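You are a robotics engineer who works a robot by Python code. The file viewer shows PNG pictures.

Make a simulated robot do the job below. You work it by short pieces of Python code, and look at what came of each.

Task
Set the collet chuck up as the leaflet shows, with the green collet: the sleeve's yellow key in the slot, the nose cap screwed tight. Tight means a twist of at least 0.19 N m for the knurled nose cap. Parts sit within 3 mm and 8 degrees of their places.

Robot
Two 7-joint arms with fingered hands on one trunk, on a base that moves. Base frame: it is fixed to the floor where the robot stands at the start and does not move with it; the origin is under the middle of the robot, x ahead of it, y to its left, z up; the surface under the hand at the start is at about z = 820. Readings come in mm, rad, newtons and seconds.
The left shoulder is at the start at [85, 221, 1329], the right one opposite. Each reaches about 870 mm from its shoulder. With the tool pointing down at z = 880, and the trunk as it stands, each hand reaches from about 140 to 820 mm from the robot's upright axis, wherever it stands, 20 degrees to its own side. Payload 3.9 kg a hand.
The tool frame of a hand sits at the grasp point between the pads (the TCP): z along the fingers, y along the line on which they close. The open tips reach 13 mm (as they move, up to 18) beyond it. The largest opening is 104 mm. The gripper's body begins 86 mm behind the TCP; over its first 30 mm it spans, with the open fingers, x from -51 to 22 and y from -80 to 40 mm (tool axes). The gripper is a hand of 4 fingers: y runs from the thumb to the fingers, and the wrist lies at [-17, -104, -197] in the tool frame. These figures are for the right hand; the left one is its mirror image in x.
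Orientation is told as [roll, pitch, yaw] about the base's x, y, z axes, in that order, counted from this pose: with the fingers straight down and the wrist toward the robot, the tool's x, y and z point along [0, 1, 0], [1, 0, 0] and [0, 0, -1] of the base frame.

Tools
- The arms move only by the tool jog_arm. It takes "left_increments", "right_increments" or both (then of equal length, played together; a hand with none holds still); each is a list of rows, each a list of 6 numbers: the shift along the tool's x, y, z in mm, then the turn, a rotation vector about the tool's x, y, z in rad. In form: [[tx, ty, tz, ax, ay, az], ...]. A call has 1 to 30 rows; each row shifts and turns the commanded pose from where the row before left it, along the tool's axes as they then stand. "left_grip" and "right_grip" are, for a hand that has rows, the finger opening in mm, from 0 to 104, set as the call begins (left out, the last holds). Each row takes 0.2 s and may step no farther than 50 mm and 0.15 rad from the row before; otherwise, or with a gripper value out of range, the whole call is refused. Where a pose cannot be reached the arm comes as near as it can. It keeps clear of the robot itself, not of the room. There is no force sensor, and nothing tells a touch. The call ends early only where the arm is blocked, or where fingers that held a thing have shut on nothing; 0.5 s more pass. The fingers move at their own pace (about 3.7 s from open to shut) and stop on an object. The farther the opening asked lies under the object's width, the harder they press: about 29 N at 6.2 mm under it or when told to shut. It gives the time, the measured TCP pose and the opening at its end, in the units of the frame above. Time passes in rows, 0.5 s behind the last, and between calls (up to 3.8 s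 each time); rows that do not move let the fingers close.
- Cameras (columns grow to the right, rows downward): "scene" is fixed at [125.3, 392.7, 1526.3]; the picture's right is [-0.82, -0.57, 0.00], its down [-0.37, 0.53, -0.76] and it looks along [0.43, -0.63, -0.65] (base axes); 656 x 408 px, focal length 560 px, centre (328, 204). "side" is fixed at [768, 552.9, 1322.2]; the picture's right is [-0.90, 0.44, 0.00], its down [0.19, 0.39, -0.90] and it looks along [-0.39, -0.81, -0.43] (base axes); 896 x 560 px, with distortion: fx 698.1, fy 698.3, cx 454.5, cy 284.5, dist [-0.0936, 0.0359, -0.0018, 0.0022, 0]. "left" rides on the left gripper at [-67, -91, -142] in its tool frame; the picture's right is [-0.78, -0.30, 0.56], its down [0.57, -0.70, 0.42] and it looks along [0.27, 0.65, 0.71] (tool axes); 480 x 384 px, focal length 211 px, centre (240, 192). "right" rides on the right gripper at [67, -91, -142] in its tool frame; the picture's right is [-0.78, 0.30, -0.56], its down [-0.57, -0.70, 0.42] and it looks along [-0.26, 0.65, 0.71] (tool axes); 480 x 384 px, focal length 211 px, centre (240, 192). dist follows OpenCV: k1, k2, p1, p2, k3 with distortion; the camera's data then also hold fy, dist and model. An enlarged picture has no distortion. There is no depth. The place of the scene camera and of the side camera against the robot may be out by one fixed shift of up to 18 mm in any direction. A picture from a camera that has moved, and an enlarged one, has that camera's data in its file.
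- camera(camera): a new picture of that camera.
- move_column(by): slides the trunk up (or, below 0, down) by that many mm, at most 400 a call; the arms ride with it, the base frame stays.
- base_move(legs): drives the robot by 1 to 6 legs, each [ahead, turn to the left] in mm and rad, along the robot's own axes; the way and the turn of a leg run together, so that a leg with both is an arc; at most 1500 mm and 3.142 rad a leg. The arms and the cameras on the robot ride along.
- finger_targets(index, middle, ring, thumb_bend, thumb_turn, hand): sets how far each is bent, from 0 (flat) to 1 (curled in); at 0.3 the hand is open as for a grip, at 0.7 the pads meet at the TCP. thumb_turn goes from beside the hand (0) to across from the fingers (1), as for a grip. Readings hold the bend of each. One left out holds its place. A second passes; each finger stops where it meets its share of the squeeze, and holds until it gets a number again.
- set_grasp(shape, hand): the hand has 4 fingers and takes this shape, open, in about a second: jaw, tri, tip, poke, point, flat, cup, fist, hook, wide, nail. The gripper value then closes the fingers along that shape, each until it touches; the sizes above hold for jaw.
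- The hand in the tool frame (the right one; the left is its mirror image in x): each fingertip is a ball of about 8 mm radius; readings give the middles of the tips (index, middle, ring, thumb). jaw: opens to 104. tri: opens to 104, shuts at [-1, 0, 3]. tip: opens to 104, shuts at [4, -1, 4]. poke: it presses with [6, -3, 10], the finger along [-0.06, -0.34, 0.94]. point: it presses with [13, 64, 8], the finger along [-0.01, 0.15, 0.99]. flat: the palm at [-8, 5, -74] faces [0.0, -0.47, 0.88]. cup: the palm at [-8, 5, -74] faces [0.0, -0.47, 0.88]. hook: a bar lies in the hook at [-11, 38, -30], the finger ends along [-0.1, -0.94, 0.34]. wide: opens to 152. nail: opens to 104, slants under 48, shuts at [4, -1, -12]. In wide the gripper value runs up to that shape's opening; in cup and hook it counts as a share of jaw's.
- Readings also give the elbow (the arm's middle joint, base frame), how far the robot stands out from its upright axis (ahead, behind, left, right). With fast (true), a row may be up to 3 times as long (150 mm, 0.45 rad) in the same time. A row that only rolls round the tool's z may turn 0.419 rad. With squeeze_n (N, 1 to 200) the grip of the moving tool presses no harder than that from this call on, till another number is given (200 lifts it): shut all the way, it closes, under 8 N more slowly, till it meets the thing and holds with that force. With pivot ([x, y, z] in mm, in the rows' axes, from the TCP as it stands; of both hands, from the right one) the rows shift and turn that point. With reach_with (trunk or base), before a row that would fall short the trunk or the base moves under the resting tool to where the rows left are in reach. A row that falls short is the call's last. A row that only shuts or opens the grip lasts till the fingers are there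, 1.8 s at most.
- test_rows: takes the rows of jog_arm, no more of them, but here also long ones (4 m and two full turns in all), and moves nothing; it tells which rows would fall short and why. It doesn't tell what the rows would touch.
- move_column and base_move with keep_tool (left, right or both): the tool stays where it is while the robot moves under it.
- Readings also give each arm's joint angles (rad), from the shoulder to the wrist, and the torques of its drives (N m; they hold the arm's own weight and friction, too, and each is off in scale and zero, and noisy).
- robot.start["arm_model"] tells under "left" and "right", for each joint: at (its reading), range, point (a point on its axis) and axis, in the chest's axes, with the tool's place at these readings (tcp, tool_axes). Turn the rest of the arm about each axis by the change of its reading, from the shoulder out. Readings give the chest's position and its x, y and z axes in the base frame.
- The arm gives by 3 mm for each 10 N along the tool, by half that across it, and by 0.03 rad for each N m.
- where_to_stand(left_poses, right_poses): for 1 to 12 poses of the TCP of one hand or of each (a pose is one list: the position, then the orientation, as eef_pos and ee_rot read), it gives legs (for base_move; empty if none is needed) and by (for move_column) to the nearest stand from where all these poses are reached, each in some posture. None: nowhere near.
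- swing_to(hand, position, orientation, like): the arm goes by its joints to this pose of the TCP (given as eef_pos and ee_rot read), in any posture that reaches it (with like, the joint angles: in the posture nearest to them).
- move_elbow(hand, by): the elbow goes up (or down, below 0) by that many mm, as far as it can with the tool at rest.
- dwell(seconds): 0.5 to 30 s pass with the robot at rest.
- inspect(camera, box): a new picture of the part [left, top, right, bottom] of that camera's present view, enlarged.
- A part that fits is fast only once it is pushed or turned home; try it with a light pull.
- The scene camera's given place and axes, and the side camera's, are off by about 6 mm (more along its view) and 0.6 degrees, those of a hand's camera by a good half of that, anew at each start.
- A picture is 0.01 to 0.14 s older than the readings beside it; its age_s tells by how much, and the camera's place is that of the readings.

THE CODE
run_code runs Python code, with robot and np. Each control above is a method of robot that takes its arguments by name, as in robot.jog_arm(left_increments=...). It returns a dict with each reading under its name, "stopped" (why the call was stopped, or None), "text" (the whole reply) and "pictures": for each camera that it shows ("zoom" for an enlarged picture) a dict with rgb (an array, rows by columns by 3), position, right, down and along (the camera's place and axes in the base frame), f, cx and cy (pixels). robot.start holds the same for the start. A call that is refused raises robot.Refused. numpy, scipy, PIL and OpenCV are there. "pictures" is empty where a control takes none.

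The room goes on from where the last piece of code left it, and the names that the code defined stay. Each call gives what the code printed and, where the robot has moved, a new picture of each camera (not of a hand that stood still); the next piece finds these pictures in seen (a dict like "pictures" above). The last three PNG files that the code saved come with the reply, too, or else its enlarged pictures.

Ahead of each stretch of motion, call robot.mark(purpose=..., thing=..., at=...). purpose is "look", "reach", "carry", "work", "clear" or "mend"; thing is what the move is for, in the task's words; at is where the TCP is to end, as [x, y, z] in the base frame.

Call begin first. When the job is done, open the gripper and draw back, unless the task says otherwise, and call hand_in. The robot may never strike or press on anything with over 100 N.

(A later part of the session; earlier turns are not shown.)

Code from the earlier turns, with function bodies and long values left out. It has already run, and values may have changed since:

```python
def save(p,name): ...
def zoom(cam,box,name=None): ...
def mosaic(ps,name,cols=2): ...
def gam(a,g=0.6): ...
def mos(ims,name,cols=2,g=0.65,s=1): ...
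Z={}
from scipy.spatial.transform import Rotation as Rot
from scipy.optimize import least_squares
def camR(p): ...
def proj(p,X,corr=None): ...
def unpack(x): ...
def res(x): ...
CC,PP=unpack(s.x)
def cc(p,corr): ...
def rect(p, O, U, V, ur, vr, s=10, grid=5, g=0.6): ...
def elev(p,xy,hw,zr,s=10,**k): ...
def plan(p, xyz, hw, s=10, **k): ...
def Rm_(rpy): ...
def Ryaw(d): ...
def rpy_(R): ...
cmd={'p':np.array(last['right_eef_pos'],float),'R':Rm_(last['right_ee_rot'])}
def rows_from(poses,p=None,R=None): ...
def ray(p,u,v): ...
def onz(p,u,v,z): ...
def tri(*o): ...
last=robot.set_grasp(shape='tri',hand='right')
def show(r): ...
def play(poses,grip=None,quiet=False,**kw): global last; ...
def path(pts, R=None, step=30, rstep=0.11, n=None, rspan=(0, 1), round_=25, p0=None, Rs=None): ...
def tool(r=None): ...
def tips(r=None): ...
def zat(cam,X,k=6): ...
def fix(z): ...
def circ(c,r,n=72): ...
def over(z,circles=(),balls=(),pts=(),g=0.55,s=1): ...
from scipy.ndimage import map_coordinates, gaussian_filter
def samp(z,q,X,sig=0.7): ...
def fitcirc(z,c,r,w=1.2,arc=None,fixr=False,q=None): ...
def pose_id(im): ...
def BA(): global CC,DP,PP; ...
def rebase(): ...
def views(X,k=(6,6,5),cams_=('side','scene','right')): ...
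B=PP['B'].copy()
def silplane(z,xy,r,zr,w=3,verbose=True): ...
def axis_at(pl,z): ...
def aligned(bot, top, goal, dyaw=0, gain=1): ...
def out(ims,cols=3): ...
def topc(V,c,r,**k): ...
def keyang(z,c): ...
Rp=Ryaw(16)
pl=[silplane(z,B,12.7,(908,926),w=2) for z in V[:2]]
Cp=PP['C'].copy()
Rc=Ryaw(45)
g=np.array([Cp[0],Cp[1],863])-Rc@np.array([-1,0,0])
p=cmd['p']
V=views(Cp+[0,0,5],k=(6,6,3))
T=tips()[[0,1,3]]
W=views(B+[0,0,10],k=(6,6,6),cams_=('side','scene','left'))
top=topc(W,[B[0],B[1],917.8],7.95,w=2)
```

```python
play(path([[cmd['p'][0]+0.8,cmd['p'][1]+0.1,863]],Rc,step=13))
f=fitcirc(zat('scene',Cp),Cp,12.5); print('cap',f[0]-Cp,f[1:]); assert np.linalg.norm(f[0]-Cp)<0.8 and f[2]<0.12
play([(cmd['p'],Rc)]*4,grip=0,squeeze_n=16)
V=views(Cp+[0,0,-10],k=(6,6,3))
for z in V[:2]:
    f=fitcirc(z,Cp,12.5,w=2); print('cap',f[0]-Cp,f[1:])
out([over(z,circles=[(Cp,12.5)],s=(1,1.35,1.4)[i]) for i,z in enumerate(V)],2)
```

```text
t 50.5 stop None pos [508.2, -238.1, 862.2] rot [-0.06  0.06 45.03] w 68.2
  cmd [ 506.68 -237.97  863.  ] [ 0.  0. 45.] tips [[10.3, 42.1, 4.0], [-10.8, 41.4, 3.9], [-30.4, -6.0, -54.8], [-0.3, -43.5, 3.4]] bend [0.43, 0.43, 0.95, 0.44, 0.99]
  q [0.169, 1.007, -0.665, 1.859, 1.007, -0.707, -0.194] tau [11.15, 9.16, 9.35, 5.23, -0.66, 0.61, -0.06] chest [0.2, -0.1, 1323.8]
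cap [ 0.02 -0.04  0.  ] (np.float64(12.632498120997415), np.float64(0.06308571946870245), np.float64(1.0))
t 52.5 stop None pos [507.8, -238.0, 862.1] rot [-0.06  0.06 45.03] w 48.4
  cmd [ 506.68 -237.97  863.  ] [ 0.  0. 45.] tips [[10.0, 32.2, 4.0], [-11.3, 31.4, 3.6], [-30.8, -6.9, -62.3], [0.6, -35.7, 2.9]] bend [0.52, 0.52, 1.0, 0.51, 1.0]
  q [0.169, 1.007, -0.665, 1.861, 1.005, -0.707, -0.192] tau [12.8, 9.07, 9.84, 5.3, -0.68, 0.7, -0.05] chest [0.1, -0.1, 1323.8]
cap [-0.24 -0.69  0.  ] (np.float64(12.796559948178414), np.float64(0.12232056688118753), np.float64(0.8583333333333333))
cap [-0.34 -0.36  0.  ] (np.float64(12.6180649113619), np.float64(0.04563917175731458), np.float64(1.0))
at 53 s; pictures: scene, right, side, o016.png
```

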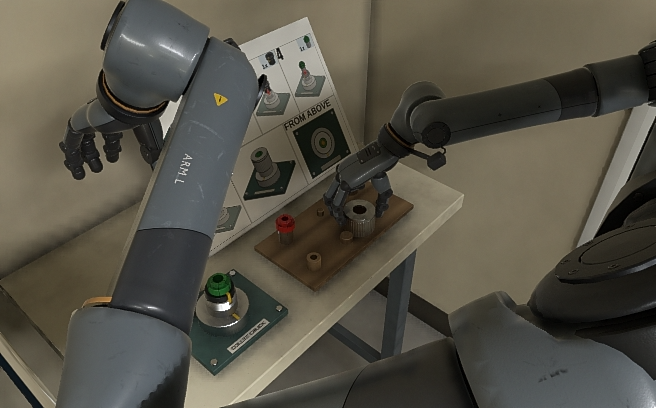

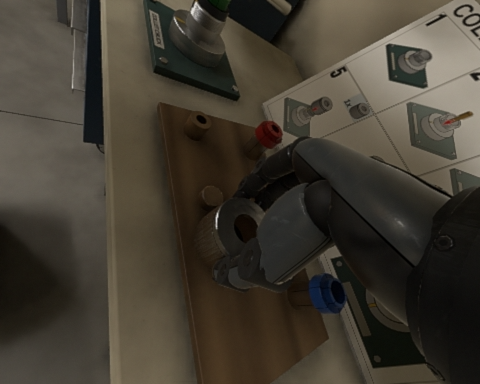

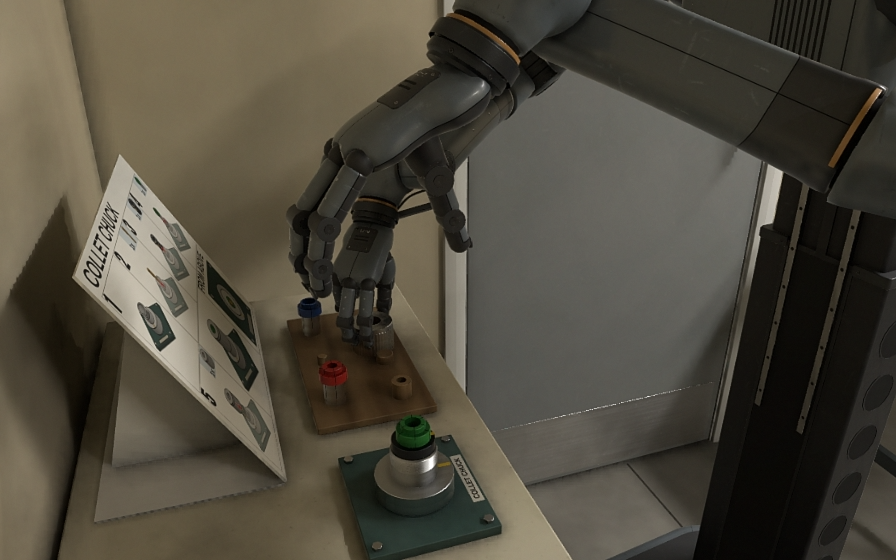

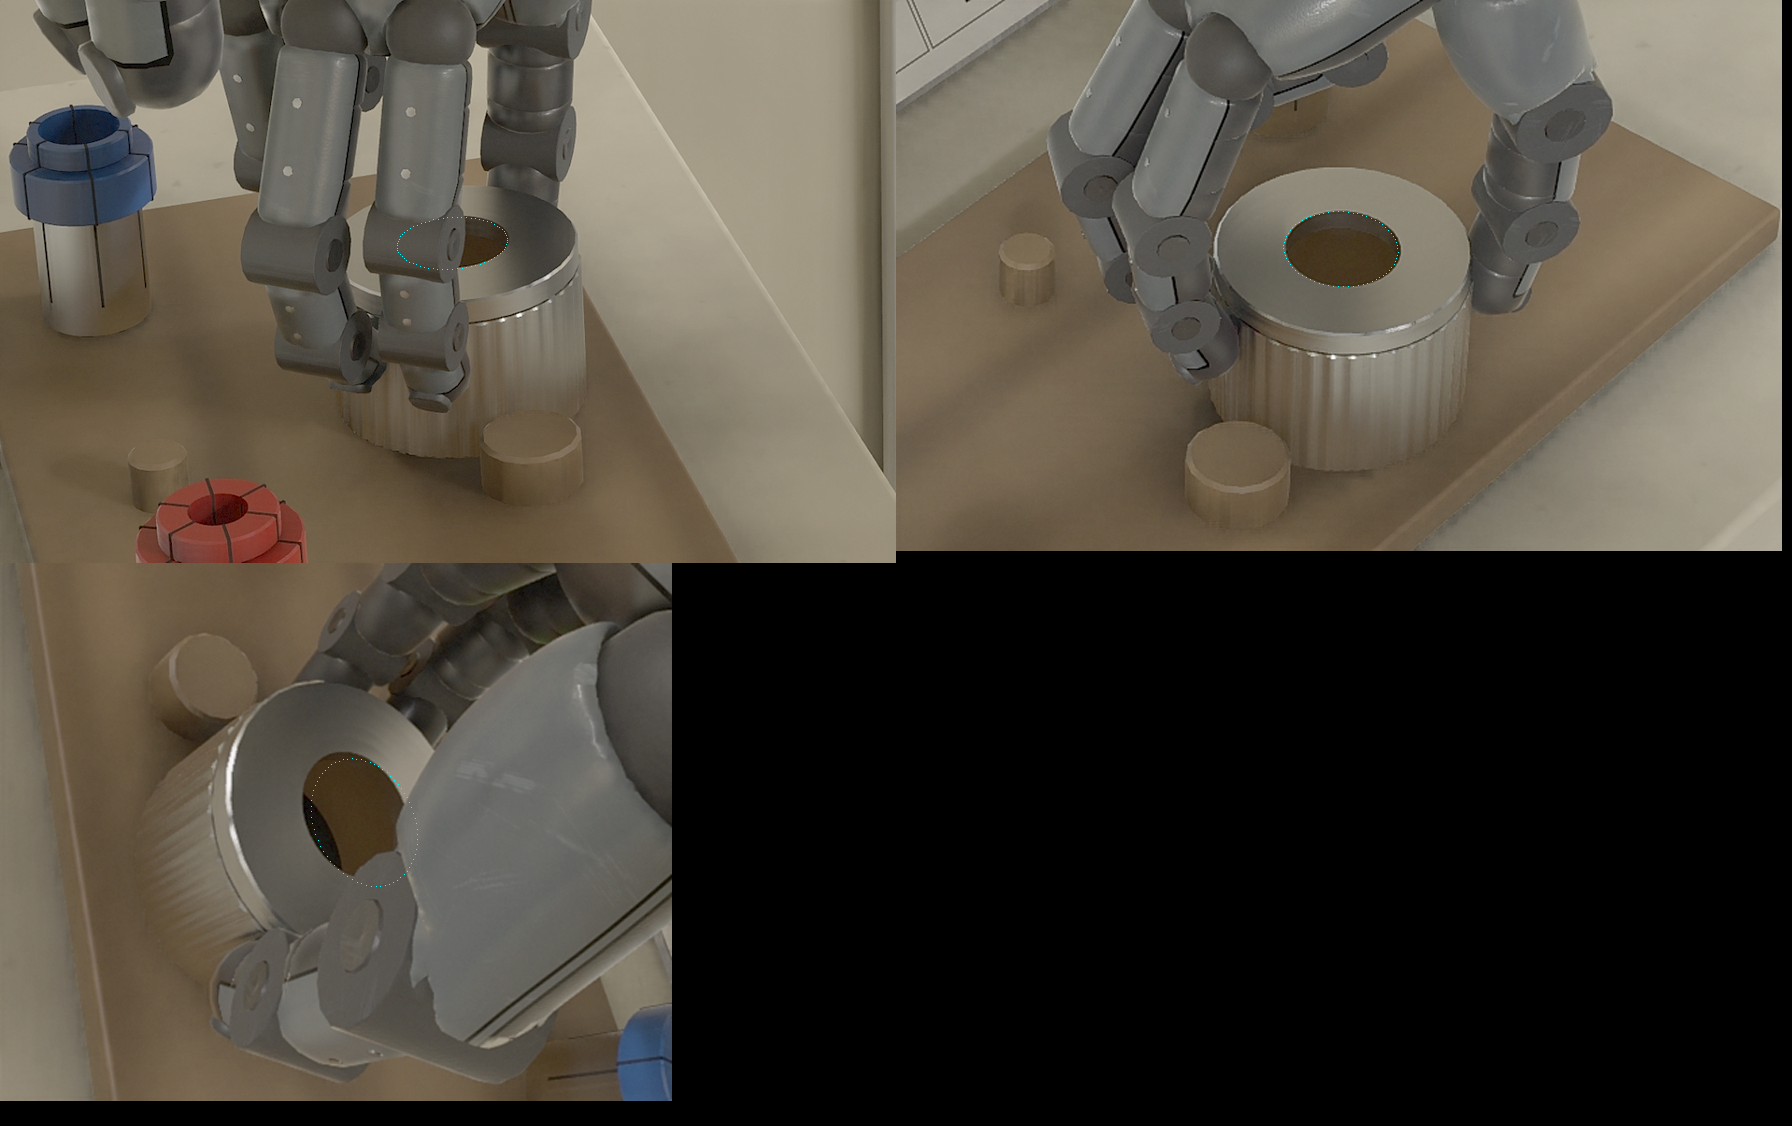

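```python
Rp=Ryaw(120)
g=np.array([B[0],B[1],940])-Rp@np.array([-0.8,-0.6,0])
p=cmd['p']
po=path([[p[0],p[1],964],[g[0],g[1],966],g],Rp,step=26,round_=[40,14],rspan=(0.14,0.9))
t=robot.test_rows(right_increments=rows_from(po))['text']; print(len(po),t)
assert t.startswith('every')
robot.mark(purpose='carry',thing='nose cap',at=[float(g[0]),float(g[1]),908])
play(po)
V=views(B+[0,0,30],k=(6,6,3))
out([elev(fix(z),B,40,(870,975),8,g=0.5) for z in V[:2]]+[over(V[2],s=1.3,g=0.5)])
top=topc(V,[B[0],B[1],950.7],12.6,w=2.5); print('top',top-B,top)
```

```text
21 every row is in reach
right fingertips at the last pose, as now bent (base frame): [[542.0, 73.0, 936.0], [561.0, 83.0, 936.0], [596.0, 60.0, 1002.0], [584.0, 20.0, 937.0]]
t 57.0 stop None pos [565.5, 50.4, 939.8] rot [  0.06   0.17 120.26] w 48.2
  cmd [567.55  49.61 940.  ] [  0.   0. 120.] tips [[10.0, 32.2, 4.0], [-11.3, 31.4, 3.6], [-30.6, -4.9, -64.3], [0.6, -35.7, 2.9]] bend [0.51, 0.52, 1.0, 0.51, 1.0]
  q [1.033, 0.26, -0.918, 1.023, 1.585, -1.386, -1.354] tau [23.55, 3.37, 8.76, 5.59, -0.03, 0.15, -0.03] chest [0.6, 0.2, 1323.8]
s [-0.32  0.31 61.88] [12.93  0.1   0.88]
c [-0.45 -0.39 61.88] [11.51  0.31  0.82]
top [-0.45 -0.31 61.65] [568.1   49.17 950.47]
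at 57 s; pictures: scene, right, side, o017.png
```

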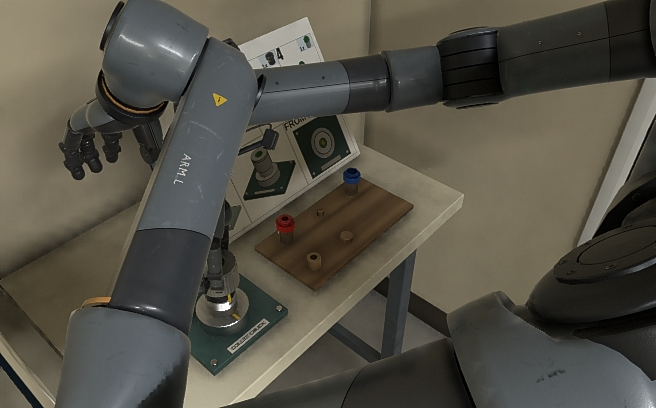

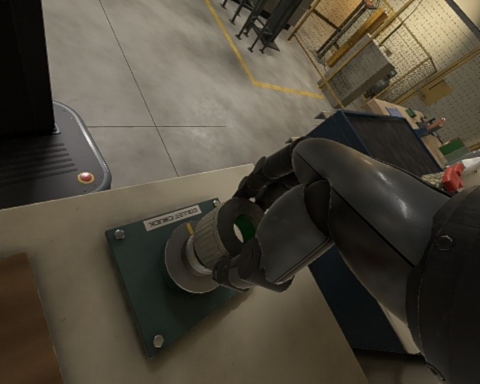

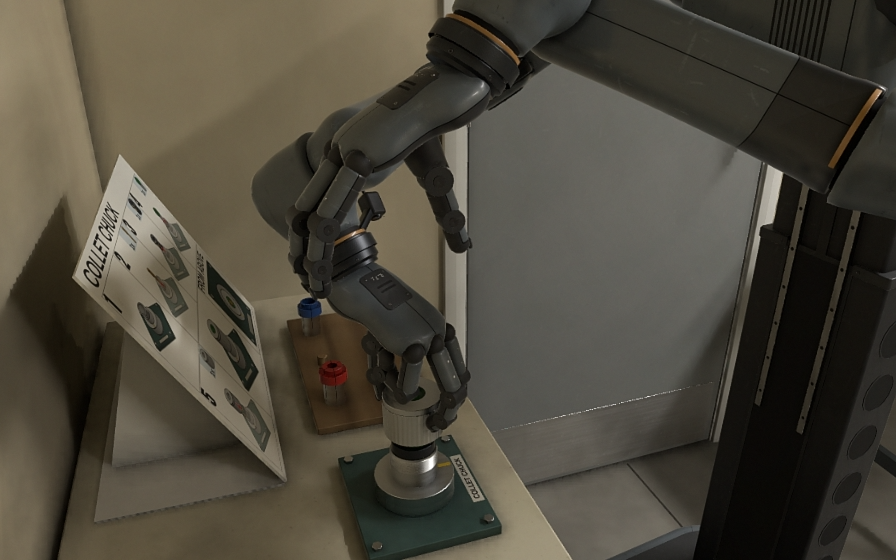

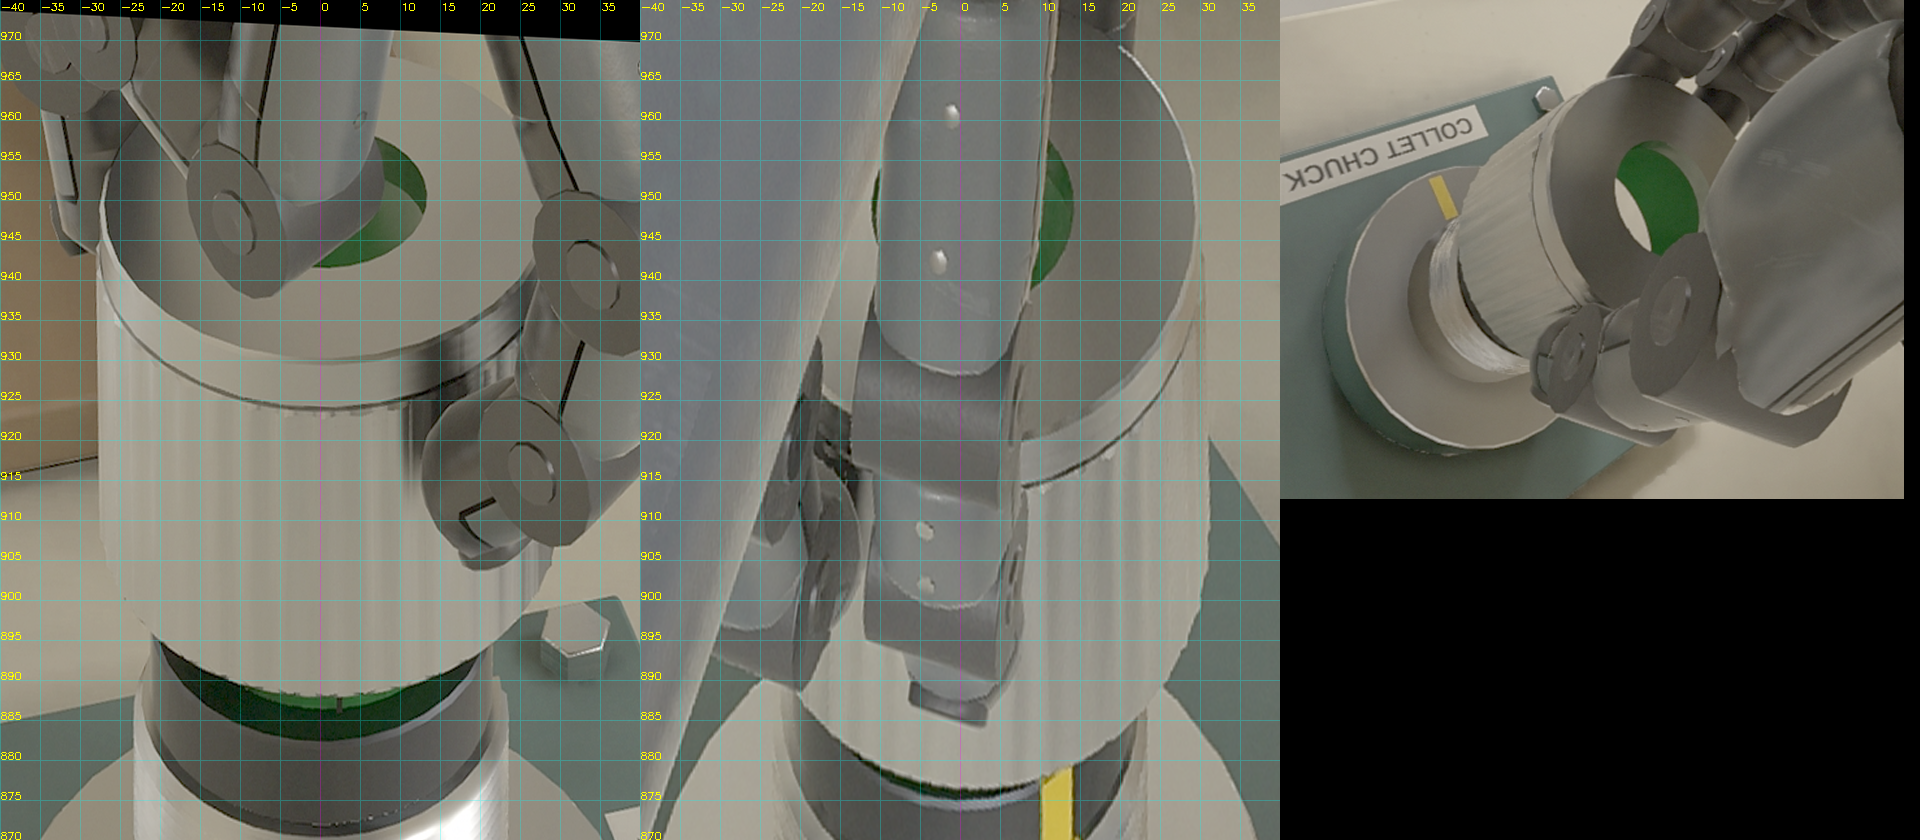

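```python
def edge(z,xy,u0,zr,w=1.5):
    q=fix(z); d=np.array(xy[:2])-q['position'][:2]; d/=np.linalg.norm(d); U=np.array([d[1],-d[0],0])
    zs=np.linspace(zr[0],zr[1],60); ds=np.linspace(-w,w,121); zm=np.mean(zr)
    X=np.array([xy[0],xy[1],0])+zs[:,None,None]*np.array([0,0,1.])+(u0+ds)[None,:,None]*U
    I=gaussian_filter(samp(z,q,X),(2,0,0))
    G=np.linalg.norm(np.gradient(I,axis=1),axis=2); u=u0+ds[G.argmax(1)]
    s=least_squares(lambda x:x[0]+x[1]*(zs-zm)-u,[np.median(u),0],loss='cauchy',f_scale=0.1)
    return 'u %.2f at z %.0f slope %.2f deg err %.2f'%(s.x[0],zm,np.degrees(s.x[1]),np.median(abs(s.fun)))
print('ref',edge(Z['s_slv'],PP['C'],28.5,(838,864)),edge(Z['c_t2'],PP['C'],28.5,(838,864)),edge(Z['c_t2'],PP['C'],-28.5,(838,864)))
print('side',edge(V[0],B,-27.8,(911,942)));print('scene',edge(V[1],B,30.6,(910,940)))
print(fitcirc(V[0],[B[0]-1,B[1]-1,950],12.6,w=1.5,arc=(75,205),fixr=True)[0]-B, fitcirc(V[1],[B[0]-1,B[1]-1,950],12.6,w=1.5,arc=(190,270),fixr=True)[0]-B)
out([plan(fix(z),[B[0],B[1],950],35,9) for z in V[:2]]+[plan(fix(z),[B[0],B[1],909],35,9) for z in V[:2]],2)
```

```text
ref u 28.80 at z 851 slope -0.19 deg err 0.02 u 28.94 at z 851 slope -0.00 deg err 0.01 u -28.91 at z 851 slope -0.89 deg err 0.16
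side u -27.84 at z 926 slope -0.73 deg err 0.01
scene u 30.88 at z 925 slope -1.18 deg err 0.02
[-1.   -0.39 61.18] [-1.31 -0.92 61.18]
at 57 s; pictures: o018.png
```

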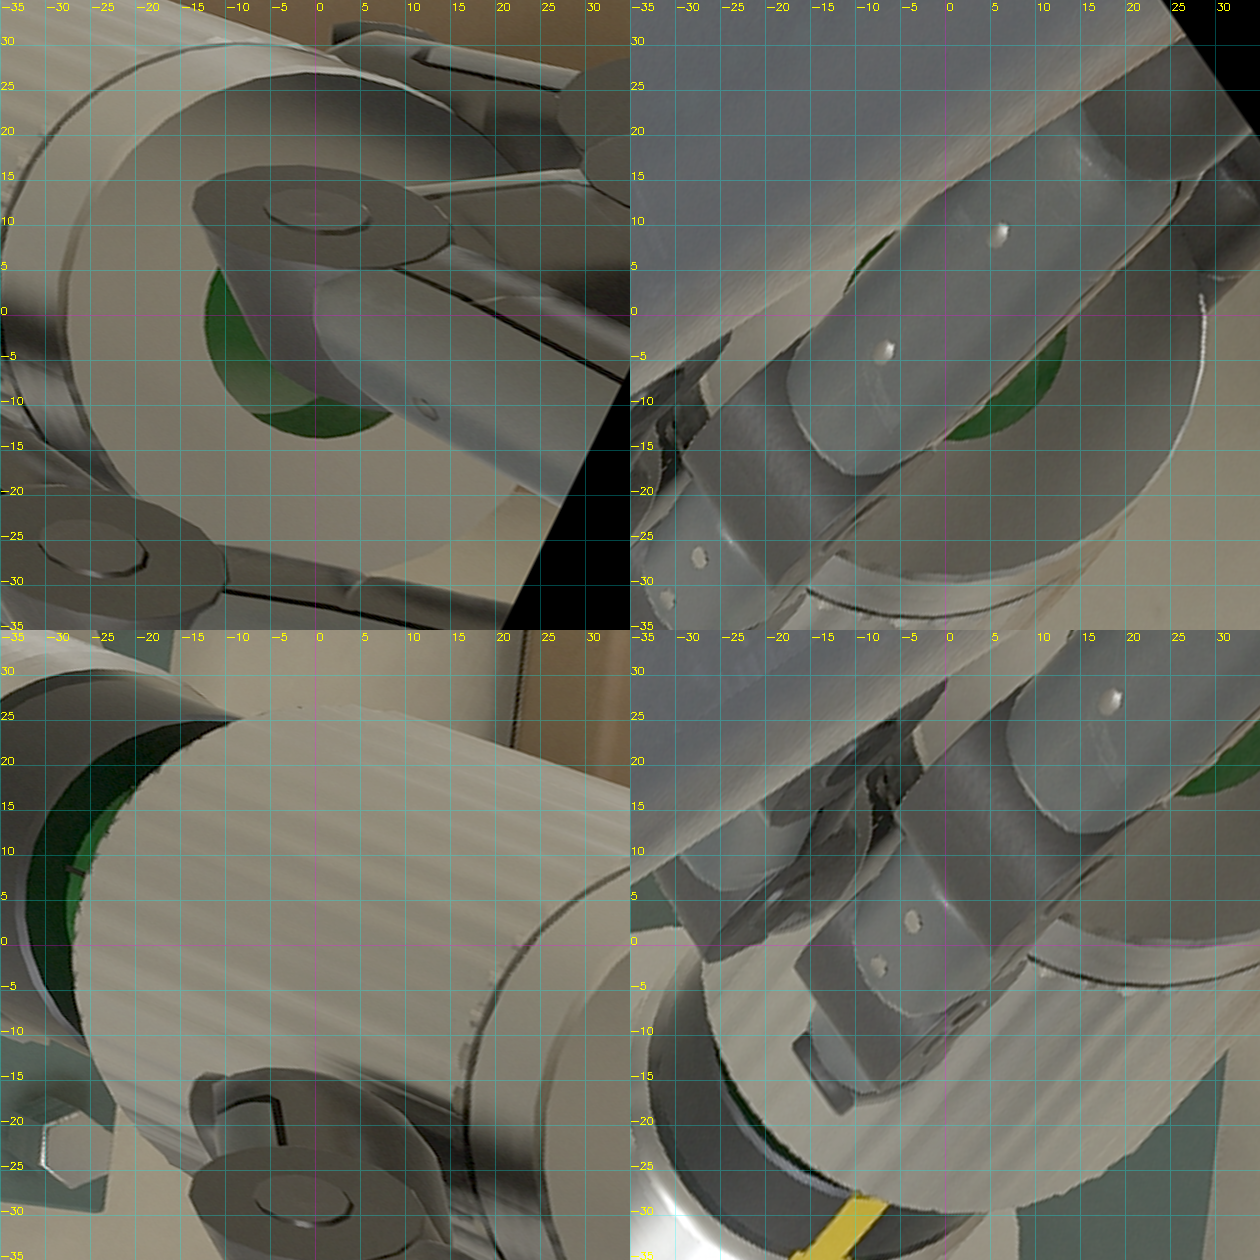

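```python
bot=np.array([B[0]-1.87,B[1]-1.52,908.8]); top=np.array([B[0]-1.19,B[1]-0.96,949.8])
p1,R1=aligned(bot,top,[B[0],B[1],891.5])
play(path([p1],R1,step=7))
def capview(zt):
    global V
    V=views(B+[0,0,20],k=(6,6,3))
    out([elev(fix(z),B,40,(845,950),8,g=0.5) for z in V[:2]]+[over(V[2],s=1.3,g=0.5)])
    for z in V[:2]: print(z['cam'],edge(z,B,-28.85,(zt-38,zt-10)),'|',edge(z,B,28.85,(zt-38,zt-10)))
capview(932.5)
print(fitcirc(V[0],[B[0],B[1],932.5],12.6,w=1.5,arc=(75,205),fixr=True)[0]-B, fitcirc(V[1],[B[0],B[1],932.5],12.6,w=1.5,arc=(190,270),fixr=True)[0]-B)
```

```text
t 58.3 stop None pos [568.6, 50.0, 921.4] rot [ -0.92   0.11 120.03] w 48.2
  cmd [568.91  50.7  922.73] [ -1.21  -0.2  120.  ] tips [[10.0, 32.2, 4.0], [-11.3, 31.4, 3.6], [-30.6, -4.9, -64.3], [0.6, -35.7, 2.9]] bend [0.51, 0.52, 1.0, 0.51, 1.0]
  q [1.021, 0.236, -0.922, 0.974, 1.573, -1.354, -1.401] tau [24.34, 2.24, 8.62, 5.37, 0.1, 0.03, -0.09] chest [0.7, 0.2, 1323.8]
s u -30.12 at z 908 slope -0.06 deg err 0.01 | u 29.49 at z 908 slope -1.57 deg err 0.81
c u -28.44 at z 908 slope 5.35 deg err 0.54 | u 28.17 at z 908 slope 0.20 deg err 0.01
[ 1.4   0.31 43.68] [ 0.95  0.07 43.68]
at 58 s; pictures: scene, right, side, o019.png
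```

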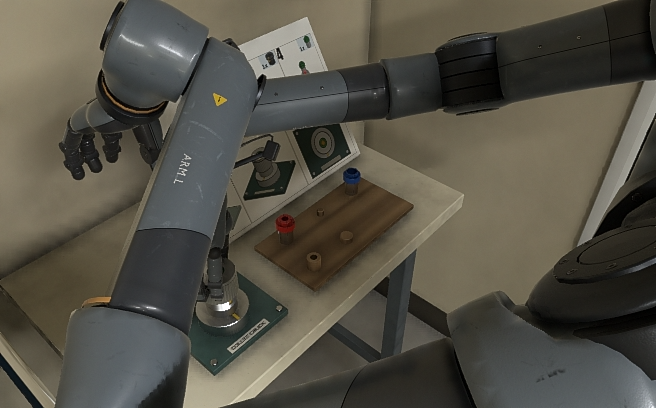

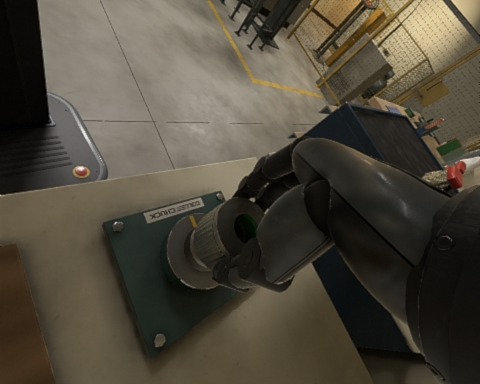

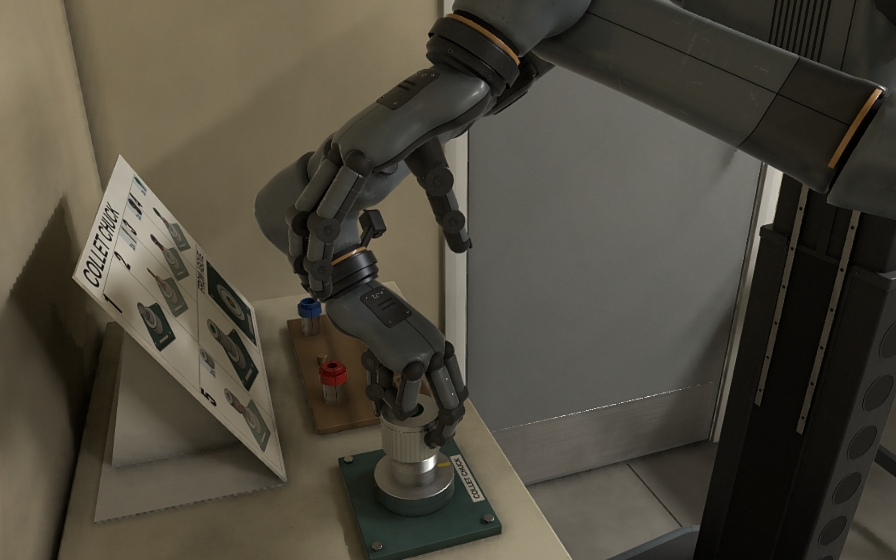

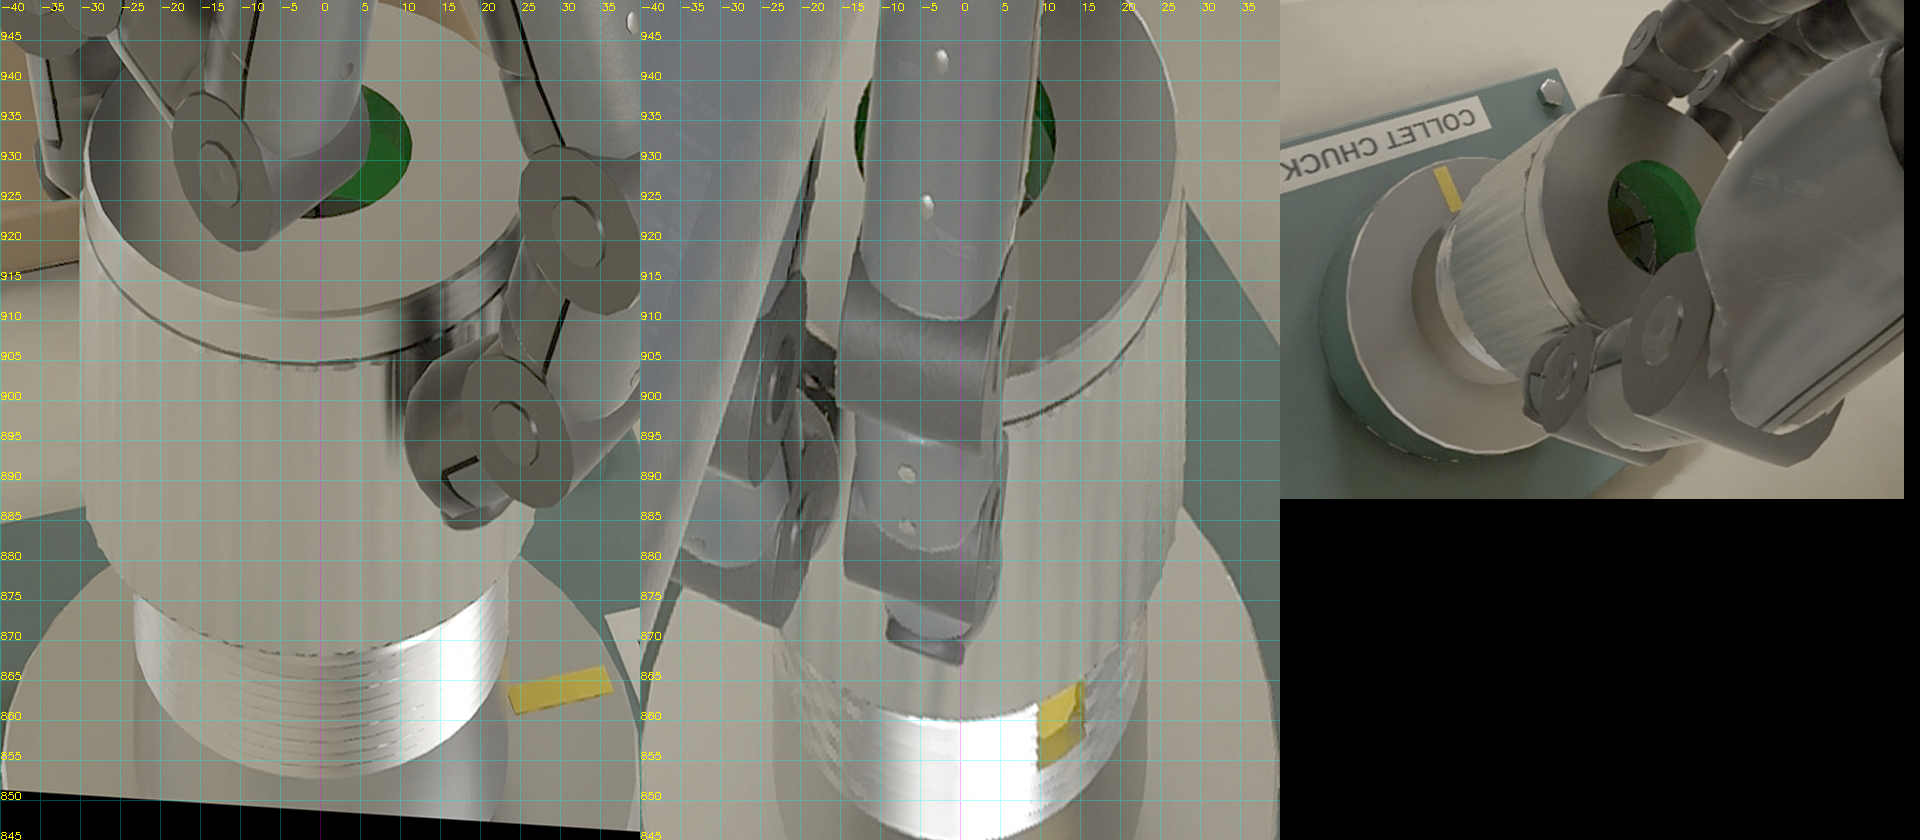

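```python
p=cmd['p']+[-1.25,0.1,0]; R1=cmd['R']
play([(p+[0,0,-d],R1) for d in (0.8,2,4,6,8)])
capview(924.3)
print(fitcirc(V[0],[B[0],B[1],924.3],12.6,w=1.5,arc=(75,205),fixr=True)[0]-B, fitcirc(V[1],[B[0],B[1],924.3],12.6,w=1.5,arc=(190,270),fixr=True)[0]-B)
```

```text
t 59.7 stop None pos [568.6, 51.5, 913.9] rot [ -0.92   0.11 120.03] w 48.2
  cmd [567.66  50.8  914.73] [ -1.21  -0.2  120.  ] tips [[10.0, 32.2, 4.0], [-11.3, 31.4, 3.6], [-30.6, -4.9, -64.3], [0.6, -35.7, 2.9]] bend [0.51, 0.52, 1.0, 0.51, 1.0]
  q [1.018, 0.222, -0.925, 0.949, 1.567, -1.344, -1.419] tau [24.06, 2.52, 8.18, 5.82, 0.02, 0.06, -0.03] chest [1.6, 0.2, 1324.0]
s u -29.46 at z 900 slope -0.10 deg err 0.04 | u 29.44 at z 900 slope 1.85 deg err 0.81
c u -29.23 at z 900 slope 2.12 deg err 0.85 | u 28.11 at z 900 slope 0.12 deg err 0.01
[ 0.68  0.37 35.48] [ 0.72  0.38 35.48]
at 60 s; pictures: scene, right, side, o020.png
```

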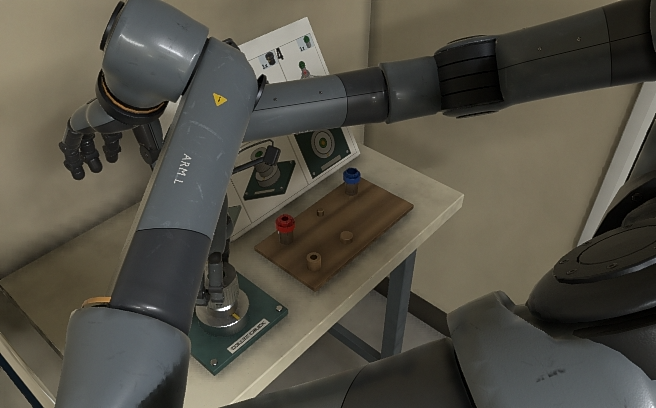

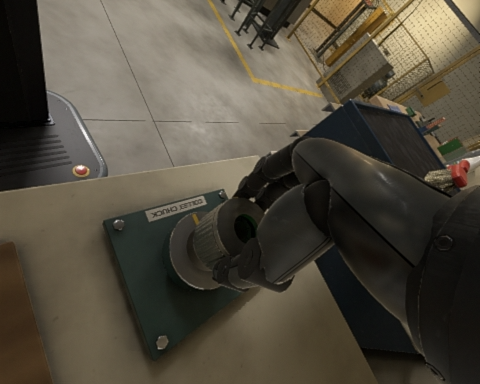

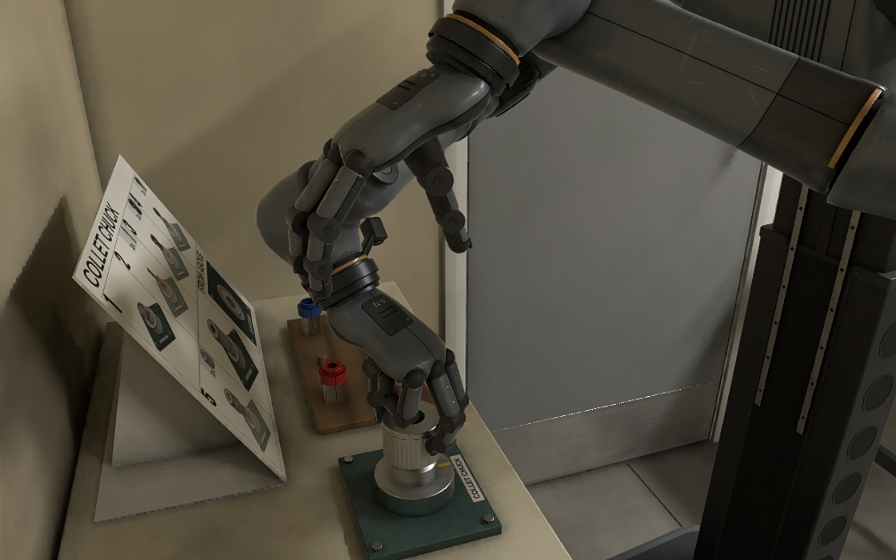

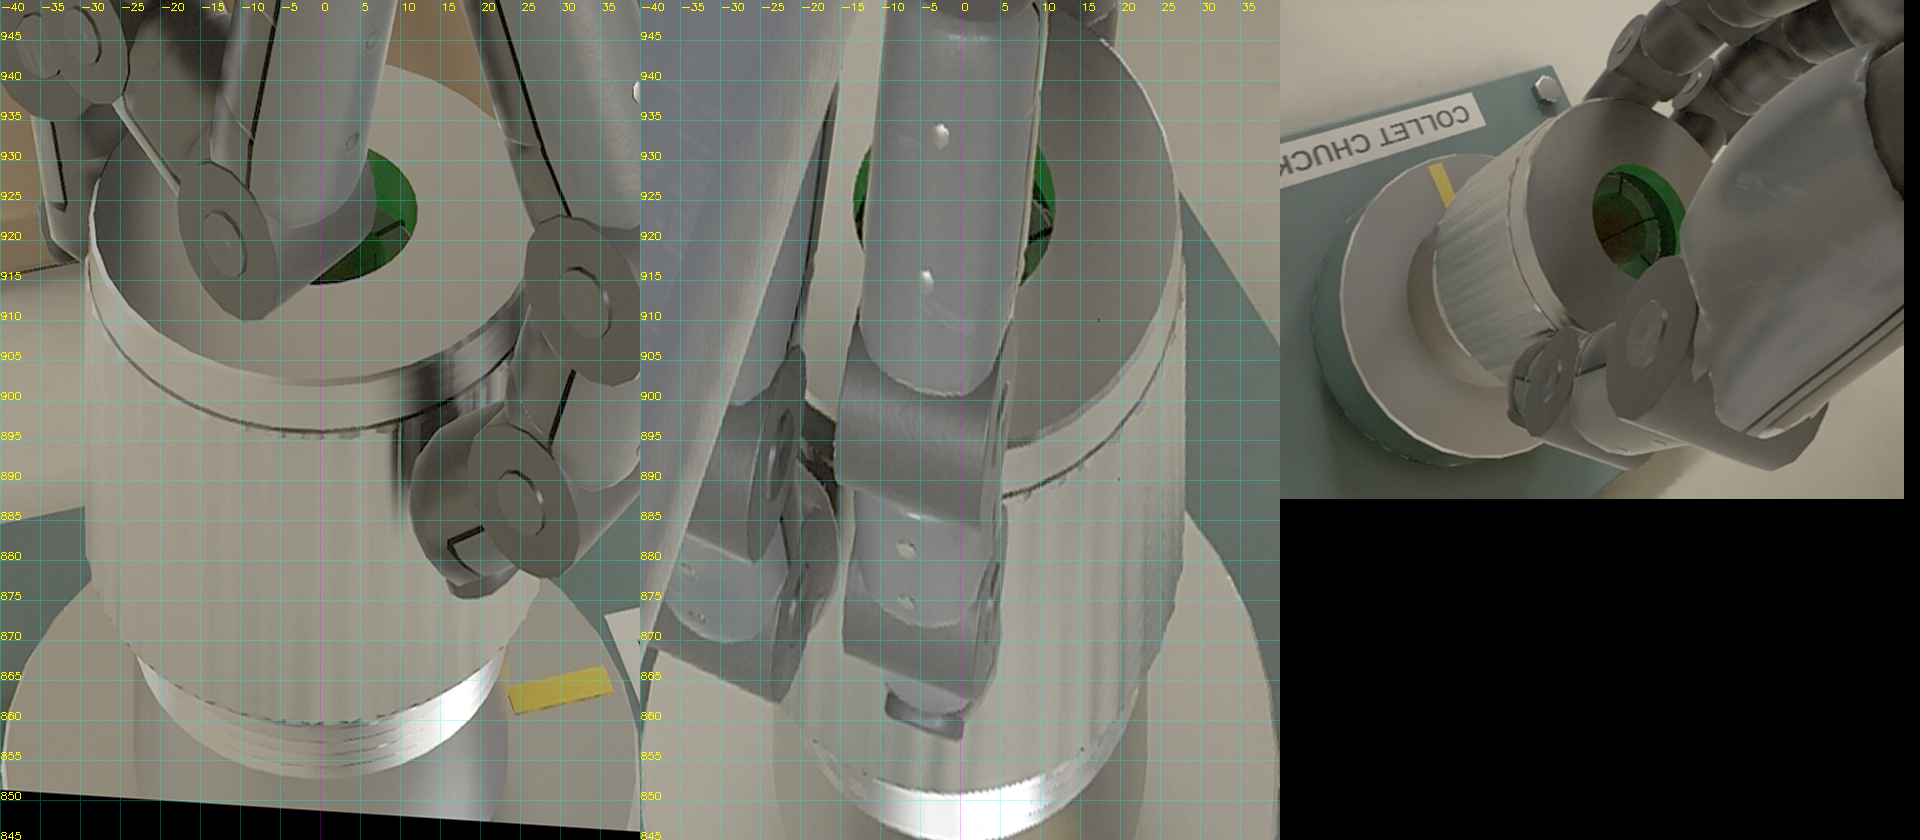

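```python
p=cmd['p']+[-0.9,-0.5,0]
play([(p+[0,0,-d],R1) for d in (0.6,1.8,3.2,4.5)])
capview(919.8)
print(fitcirc(V[0],[B[0],B[1],920],12.6,w=2,arc=(75,205),fixr=True)[0]-B, fitcirc(V[1],[B[0],B[1],920],12.6,w=2,arc=(190,270),fixr=True)[0]-B)
```

```text
t 60.7 stop None pos [566.7, 51.2, 910.7] rot [ -1.09   0.17 120.15] w 48.3
  cmd [566.76  50.3  910.23] [ -1.21  -0.2  120.  ] tips [[10.0, 32.2, 4.0], [-11.3, 31.4, 3.6], [-30.6, -4.9, -64.3], [0.6, -35.7, 2.9]] bend [0.51, 0.52, 1.0, 0.51, 1.0]
  q [1.014, 0.218, -0.925, 0.942, 1.566, -1.34, -1.424] tau [22.7, 1.4, 7.27, 4.93, 0.05, 0.0, -0.08] chest [0.9, 1.0, 1323.9]
s u -28.86 at z 896 slope 0.02 deg err 0.04 | u 27.81 at z 896 slope -2.37 deg err 0.54
c u -28.67 at z 896 slope 0.09 deg err 0.70 | u 28.93 at z 896 slope 0.12 deg err 0.01
[-0.92 -1.87 31.18] [ 1.07 -0.93 31.18]
at 61 s; pictures: scene, side, o021.png
```

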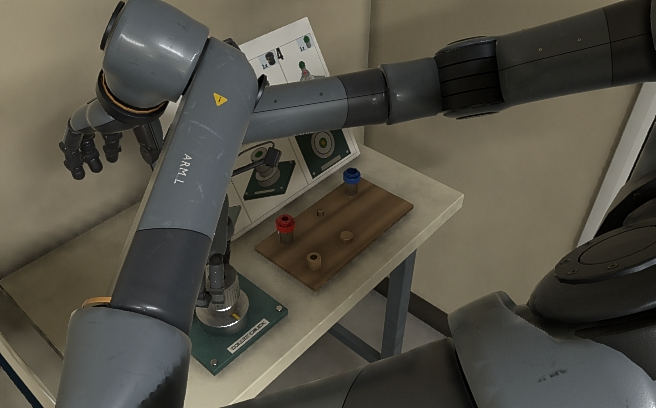

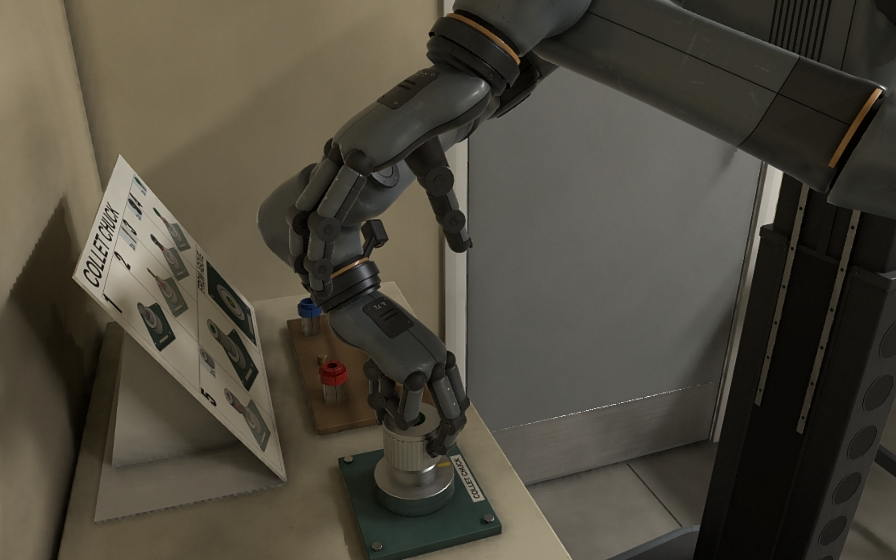

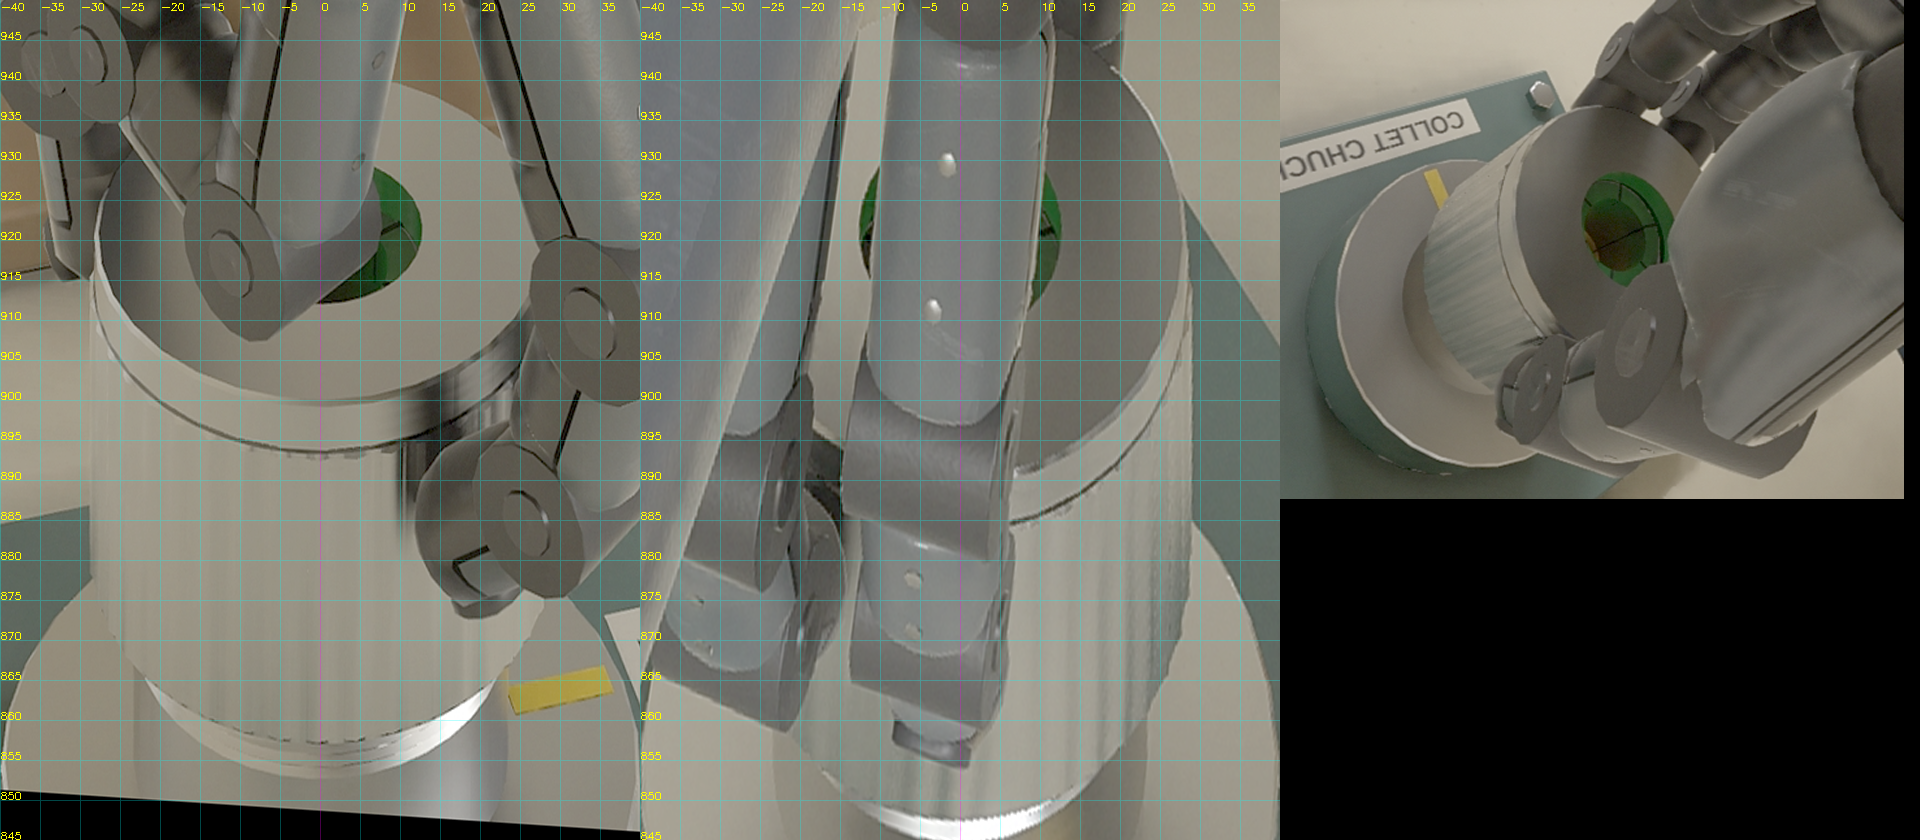

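```python
PIV=np.array([568.4,50.0,0])
def turn(deg,dz,stepdeg=11,p=None,R=None):
    p=cmd['p'] if p is None else p; R=cmd['R'] if R is None else R
    n=max(2,int(np.ceil(abs(deg)/stepdeg*1.2)))
    t=np.linspace(0,1,401); v=np.minimum(1,np.minimum(t,1-t)/0.16); f=np.cumsum(v); f/=f[-1]
    o=[]
    for k in range(1,n+1):
        a=np.interp(k/n,t,f); D=Rot.from_rotvec([0,0,np.radians(deg*a)]).as_matrix()
        o.append((PIV+D@(p-PIV)+[0,0,dz*a],D@R))
    return o
def capz(V):
    # height of the cap from the dark seam ring under its top, cap on the axis
    res=[]
    for z,az in zip(V[:2],(68,142)):
        q=fix(z); a=np.radians(np.linspace(az-55,az+55,110)); zs=np.arange(905,920,0.05)
        X=np.stack([B[0]+28.05*np.cos(a)[:,None]+0*zs,B[1]+28.05*np.sin(a)[:,None]+0*zs,0*a[:,None]+zs],-1)
        I=samp(z,q,X).mean(-1); D=np.roll(I,10,1)+np.roll(I,-10,1)-2*I-np.abs(np.roll(I,10,1)-np.roll(I,-10,1)); D[:,:10]=0; D[:,-10:]=0
        res.append(round(zs[np.clip(D,0,40).mean(0).argmax()],2))
    return res
print('seam before',capz(V)); Vs=[V]
po=turn(-140,-1.4,8)
t=robot.test_rows(right_increments=rows_from(po))['text']; print(len(po),t); assert t.startswith('every')
robot.mark(purpose='work',thing='nose cap',at=[float(v) for v in po[-1][0]])
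play(po)
capview(920); print('seam',capz(V)); Vs.append(V)
```

```text
seam before [np.float64(915.45), np.float64(915.35)]
21 every row is in reach
right fingertips at the last pose, as now bent (base frame): [[603.0, 50.0, 904.0], [595.0, 31.0, 905.0], [555.0, 27.0, 973.0], [537.0, 64.0, 905.0]]
t 65.3 stop None pos [569.3, 52.3, 910.2] rot [ -1.43  -0.11 -19.82] w 47.9
  cmd [569.85  50.83 908.83] [ -1.21  -0.2  -20.  ] tips [[10.0, 32.2, 4.0], [-11.3, 31.4, 3.6], [-30.4, -4.4, -63.6], [-1.8, -34.8, 3.1]] bend [0.52, 0.52, 1.0, 0.54, 1.0]
  q [0.609, 0.059, -0.993, 1.321, -0.108, -1.511, 1.447] tau [15.18, -4.23, 4.7, 6.93, -1.03, 0.63, 0.04] chest [-0.7, -0.3, 1323.2]
s u -27.99 at z 896 slope 4.13 deg err 0.20 | u 28.78 at z 896 slope -2.07 deg err 0.05
c u -28.80 at z 896 slope 1.92 deg err 0.17 | u 28.90 at z 896 slope 0.07 deg err 0.01
seam [np.float64(914.85), np.float64(914.75)]
at 65 s; pictures: scene, right, side, o022.png
```

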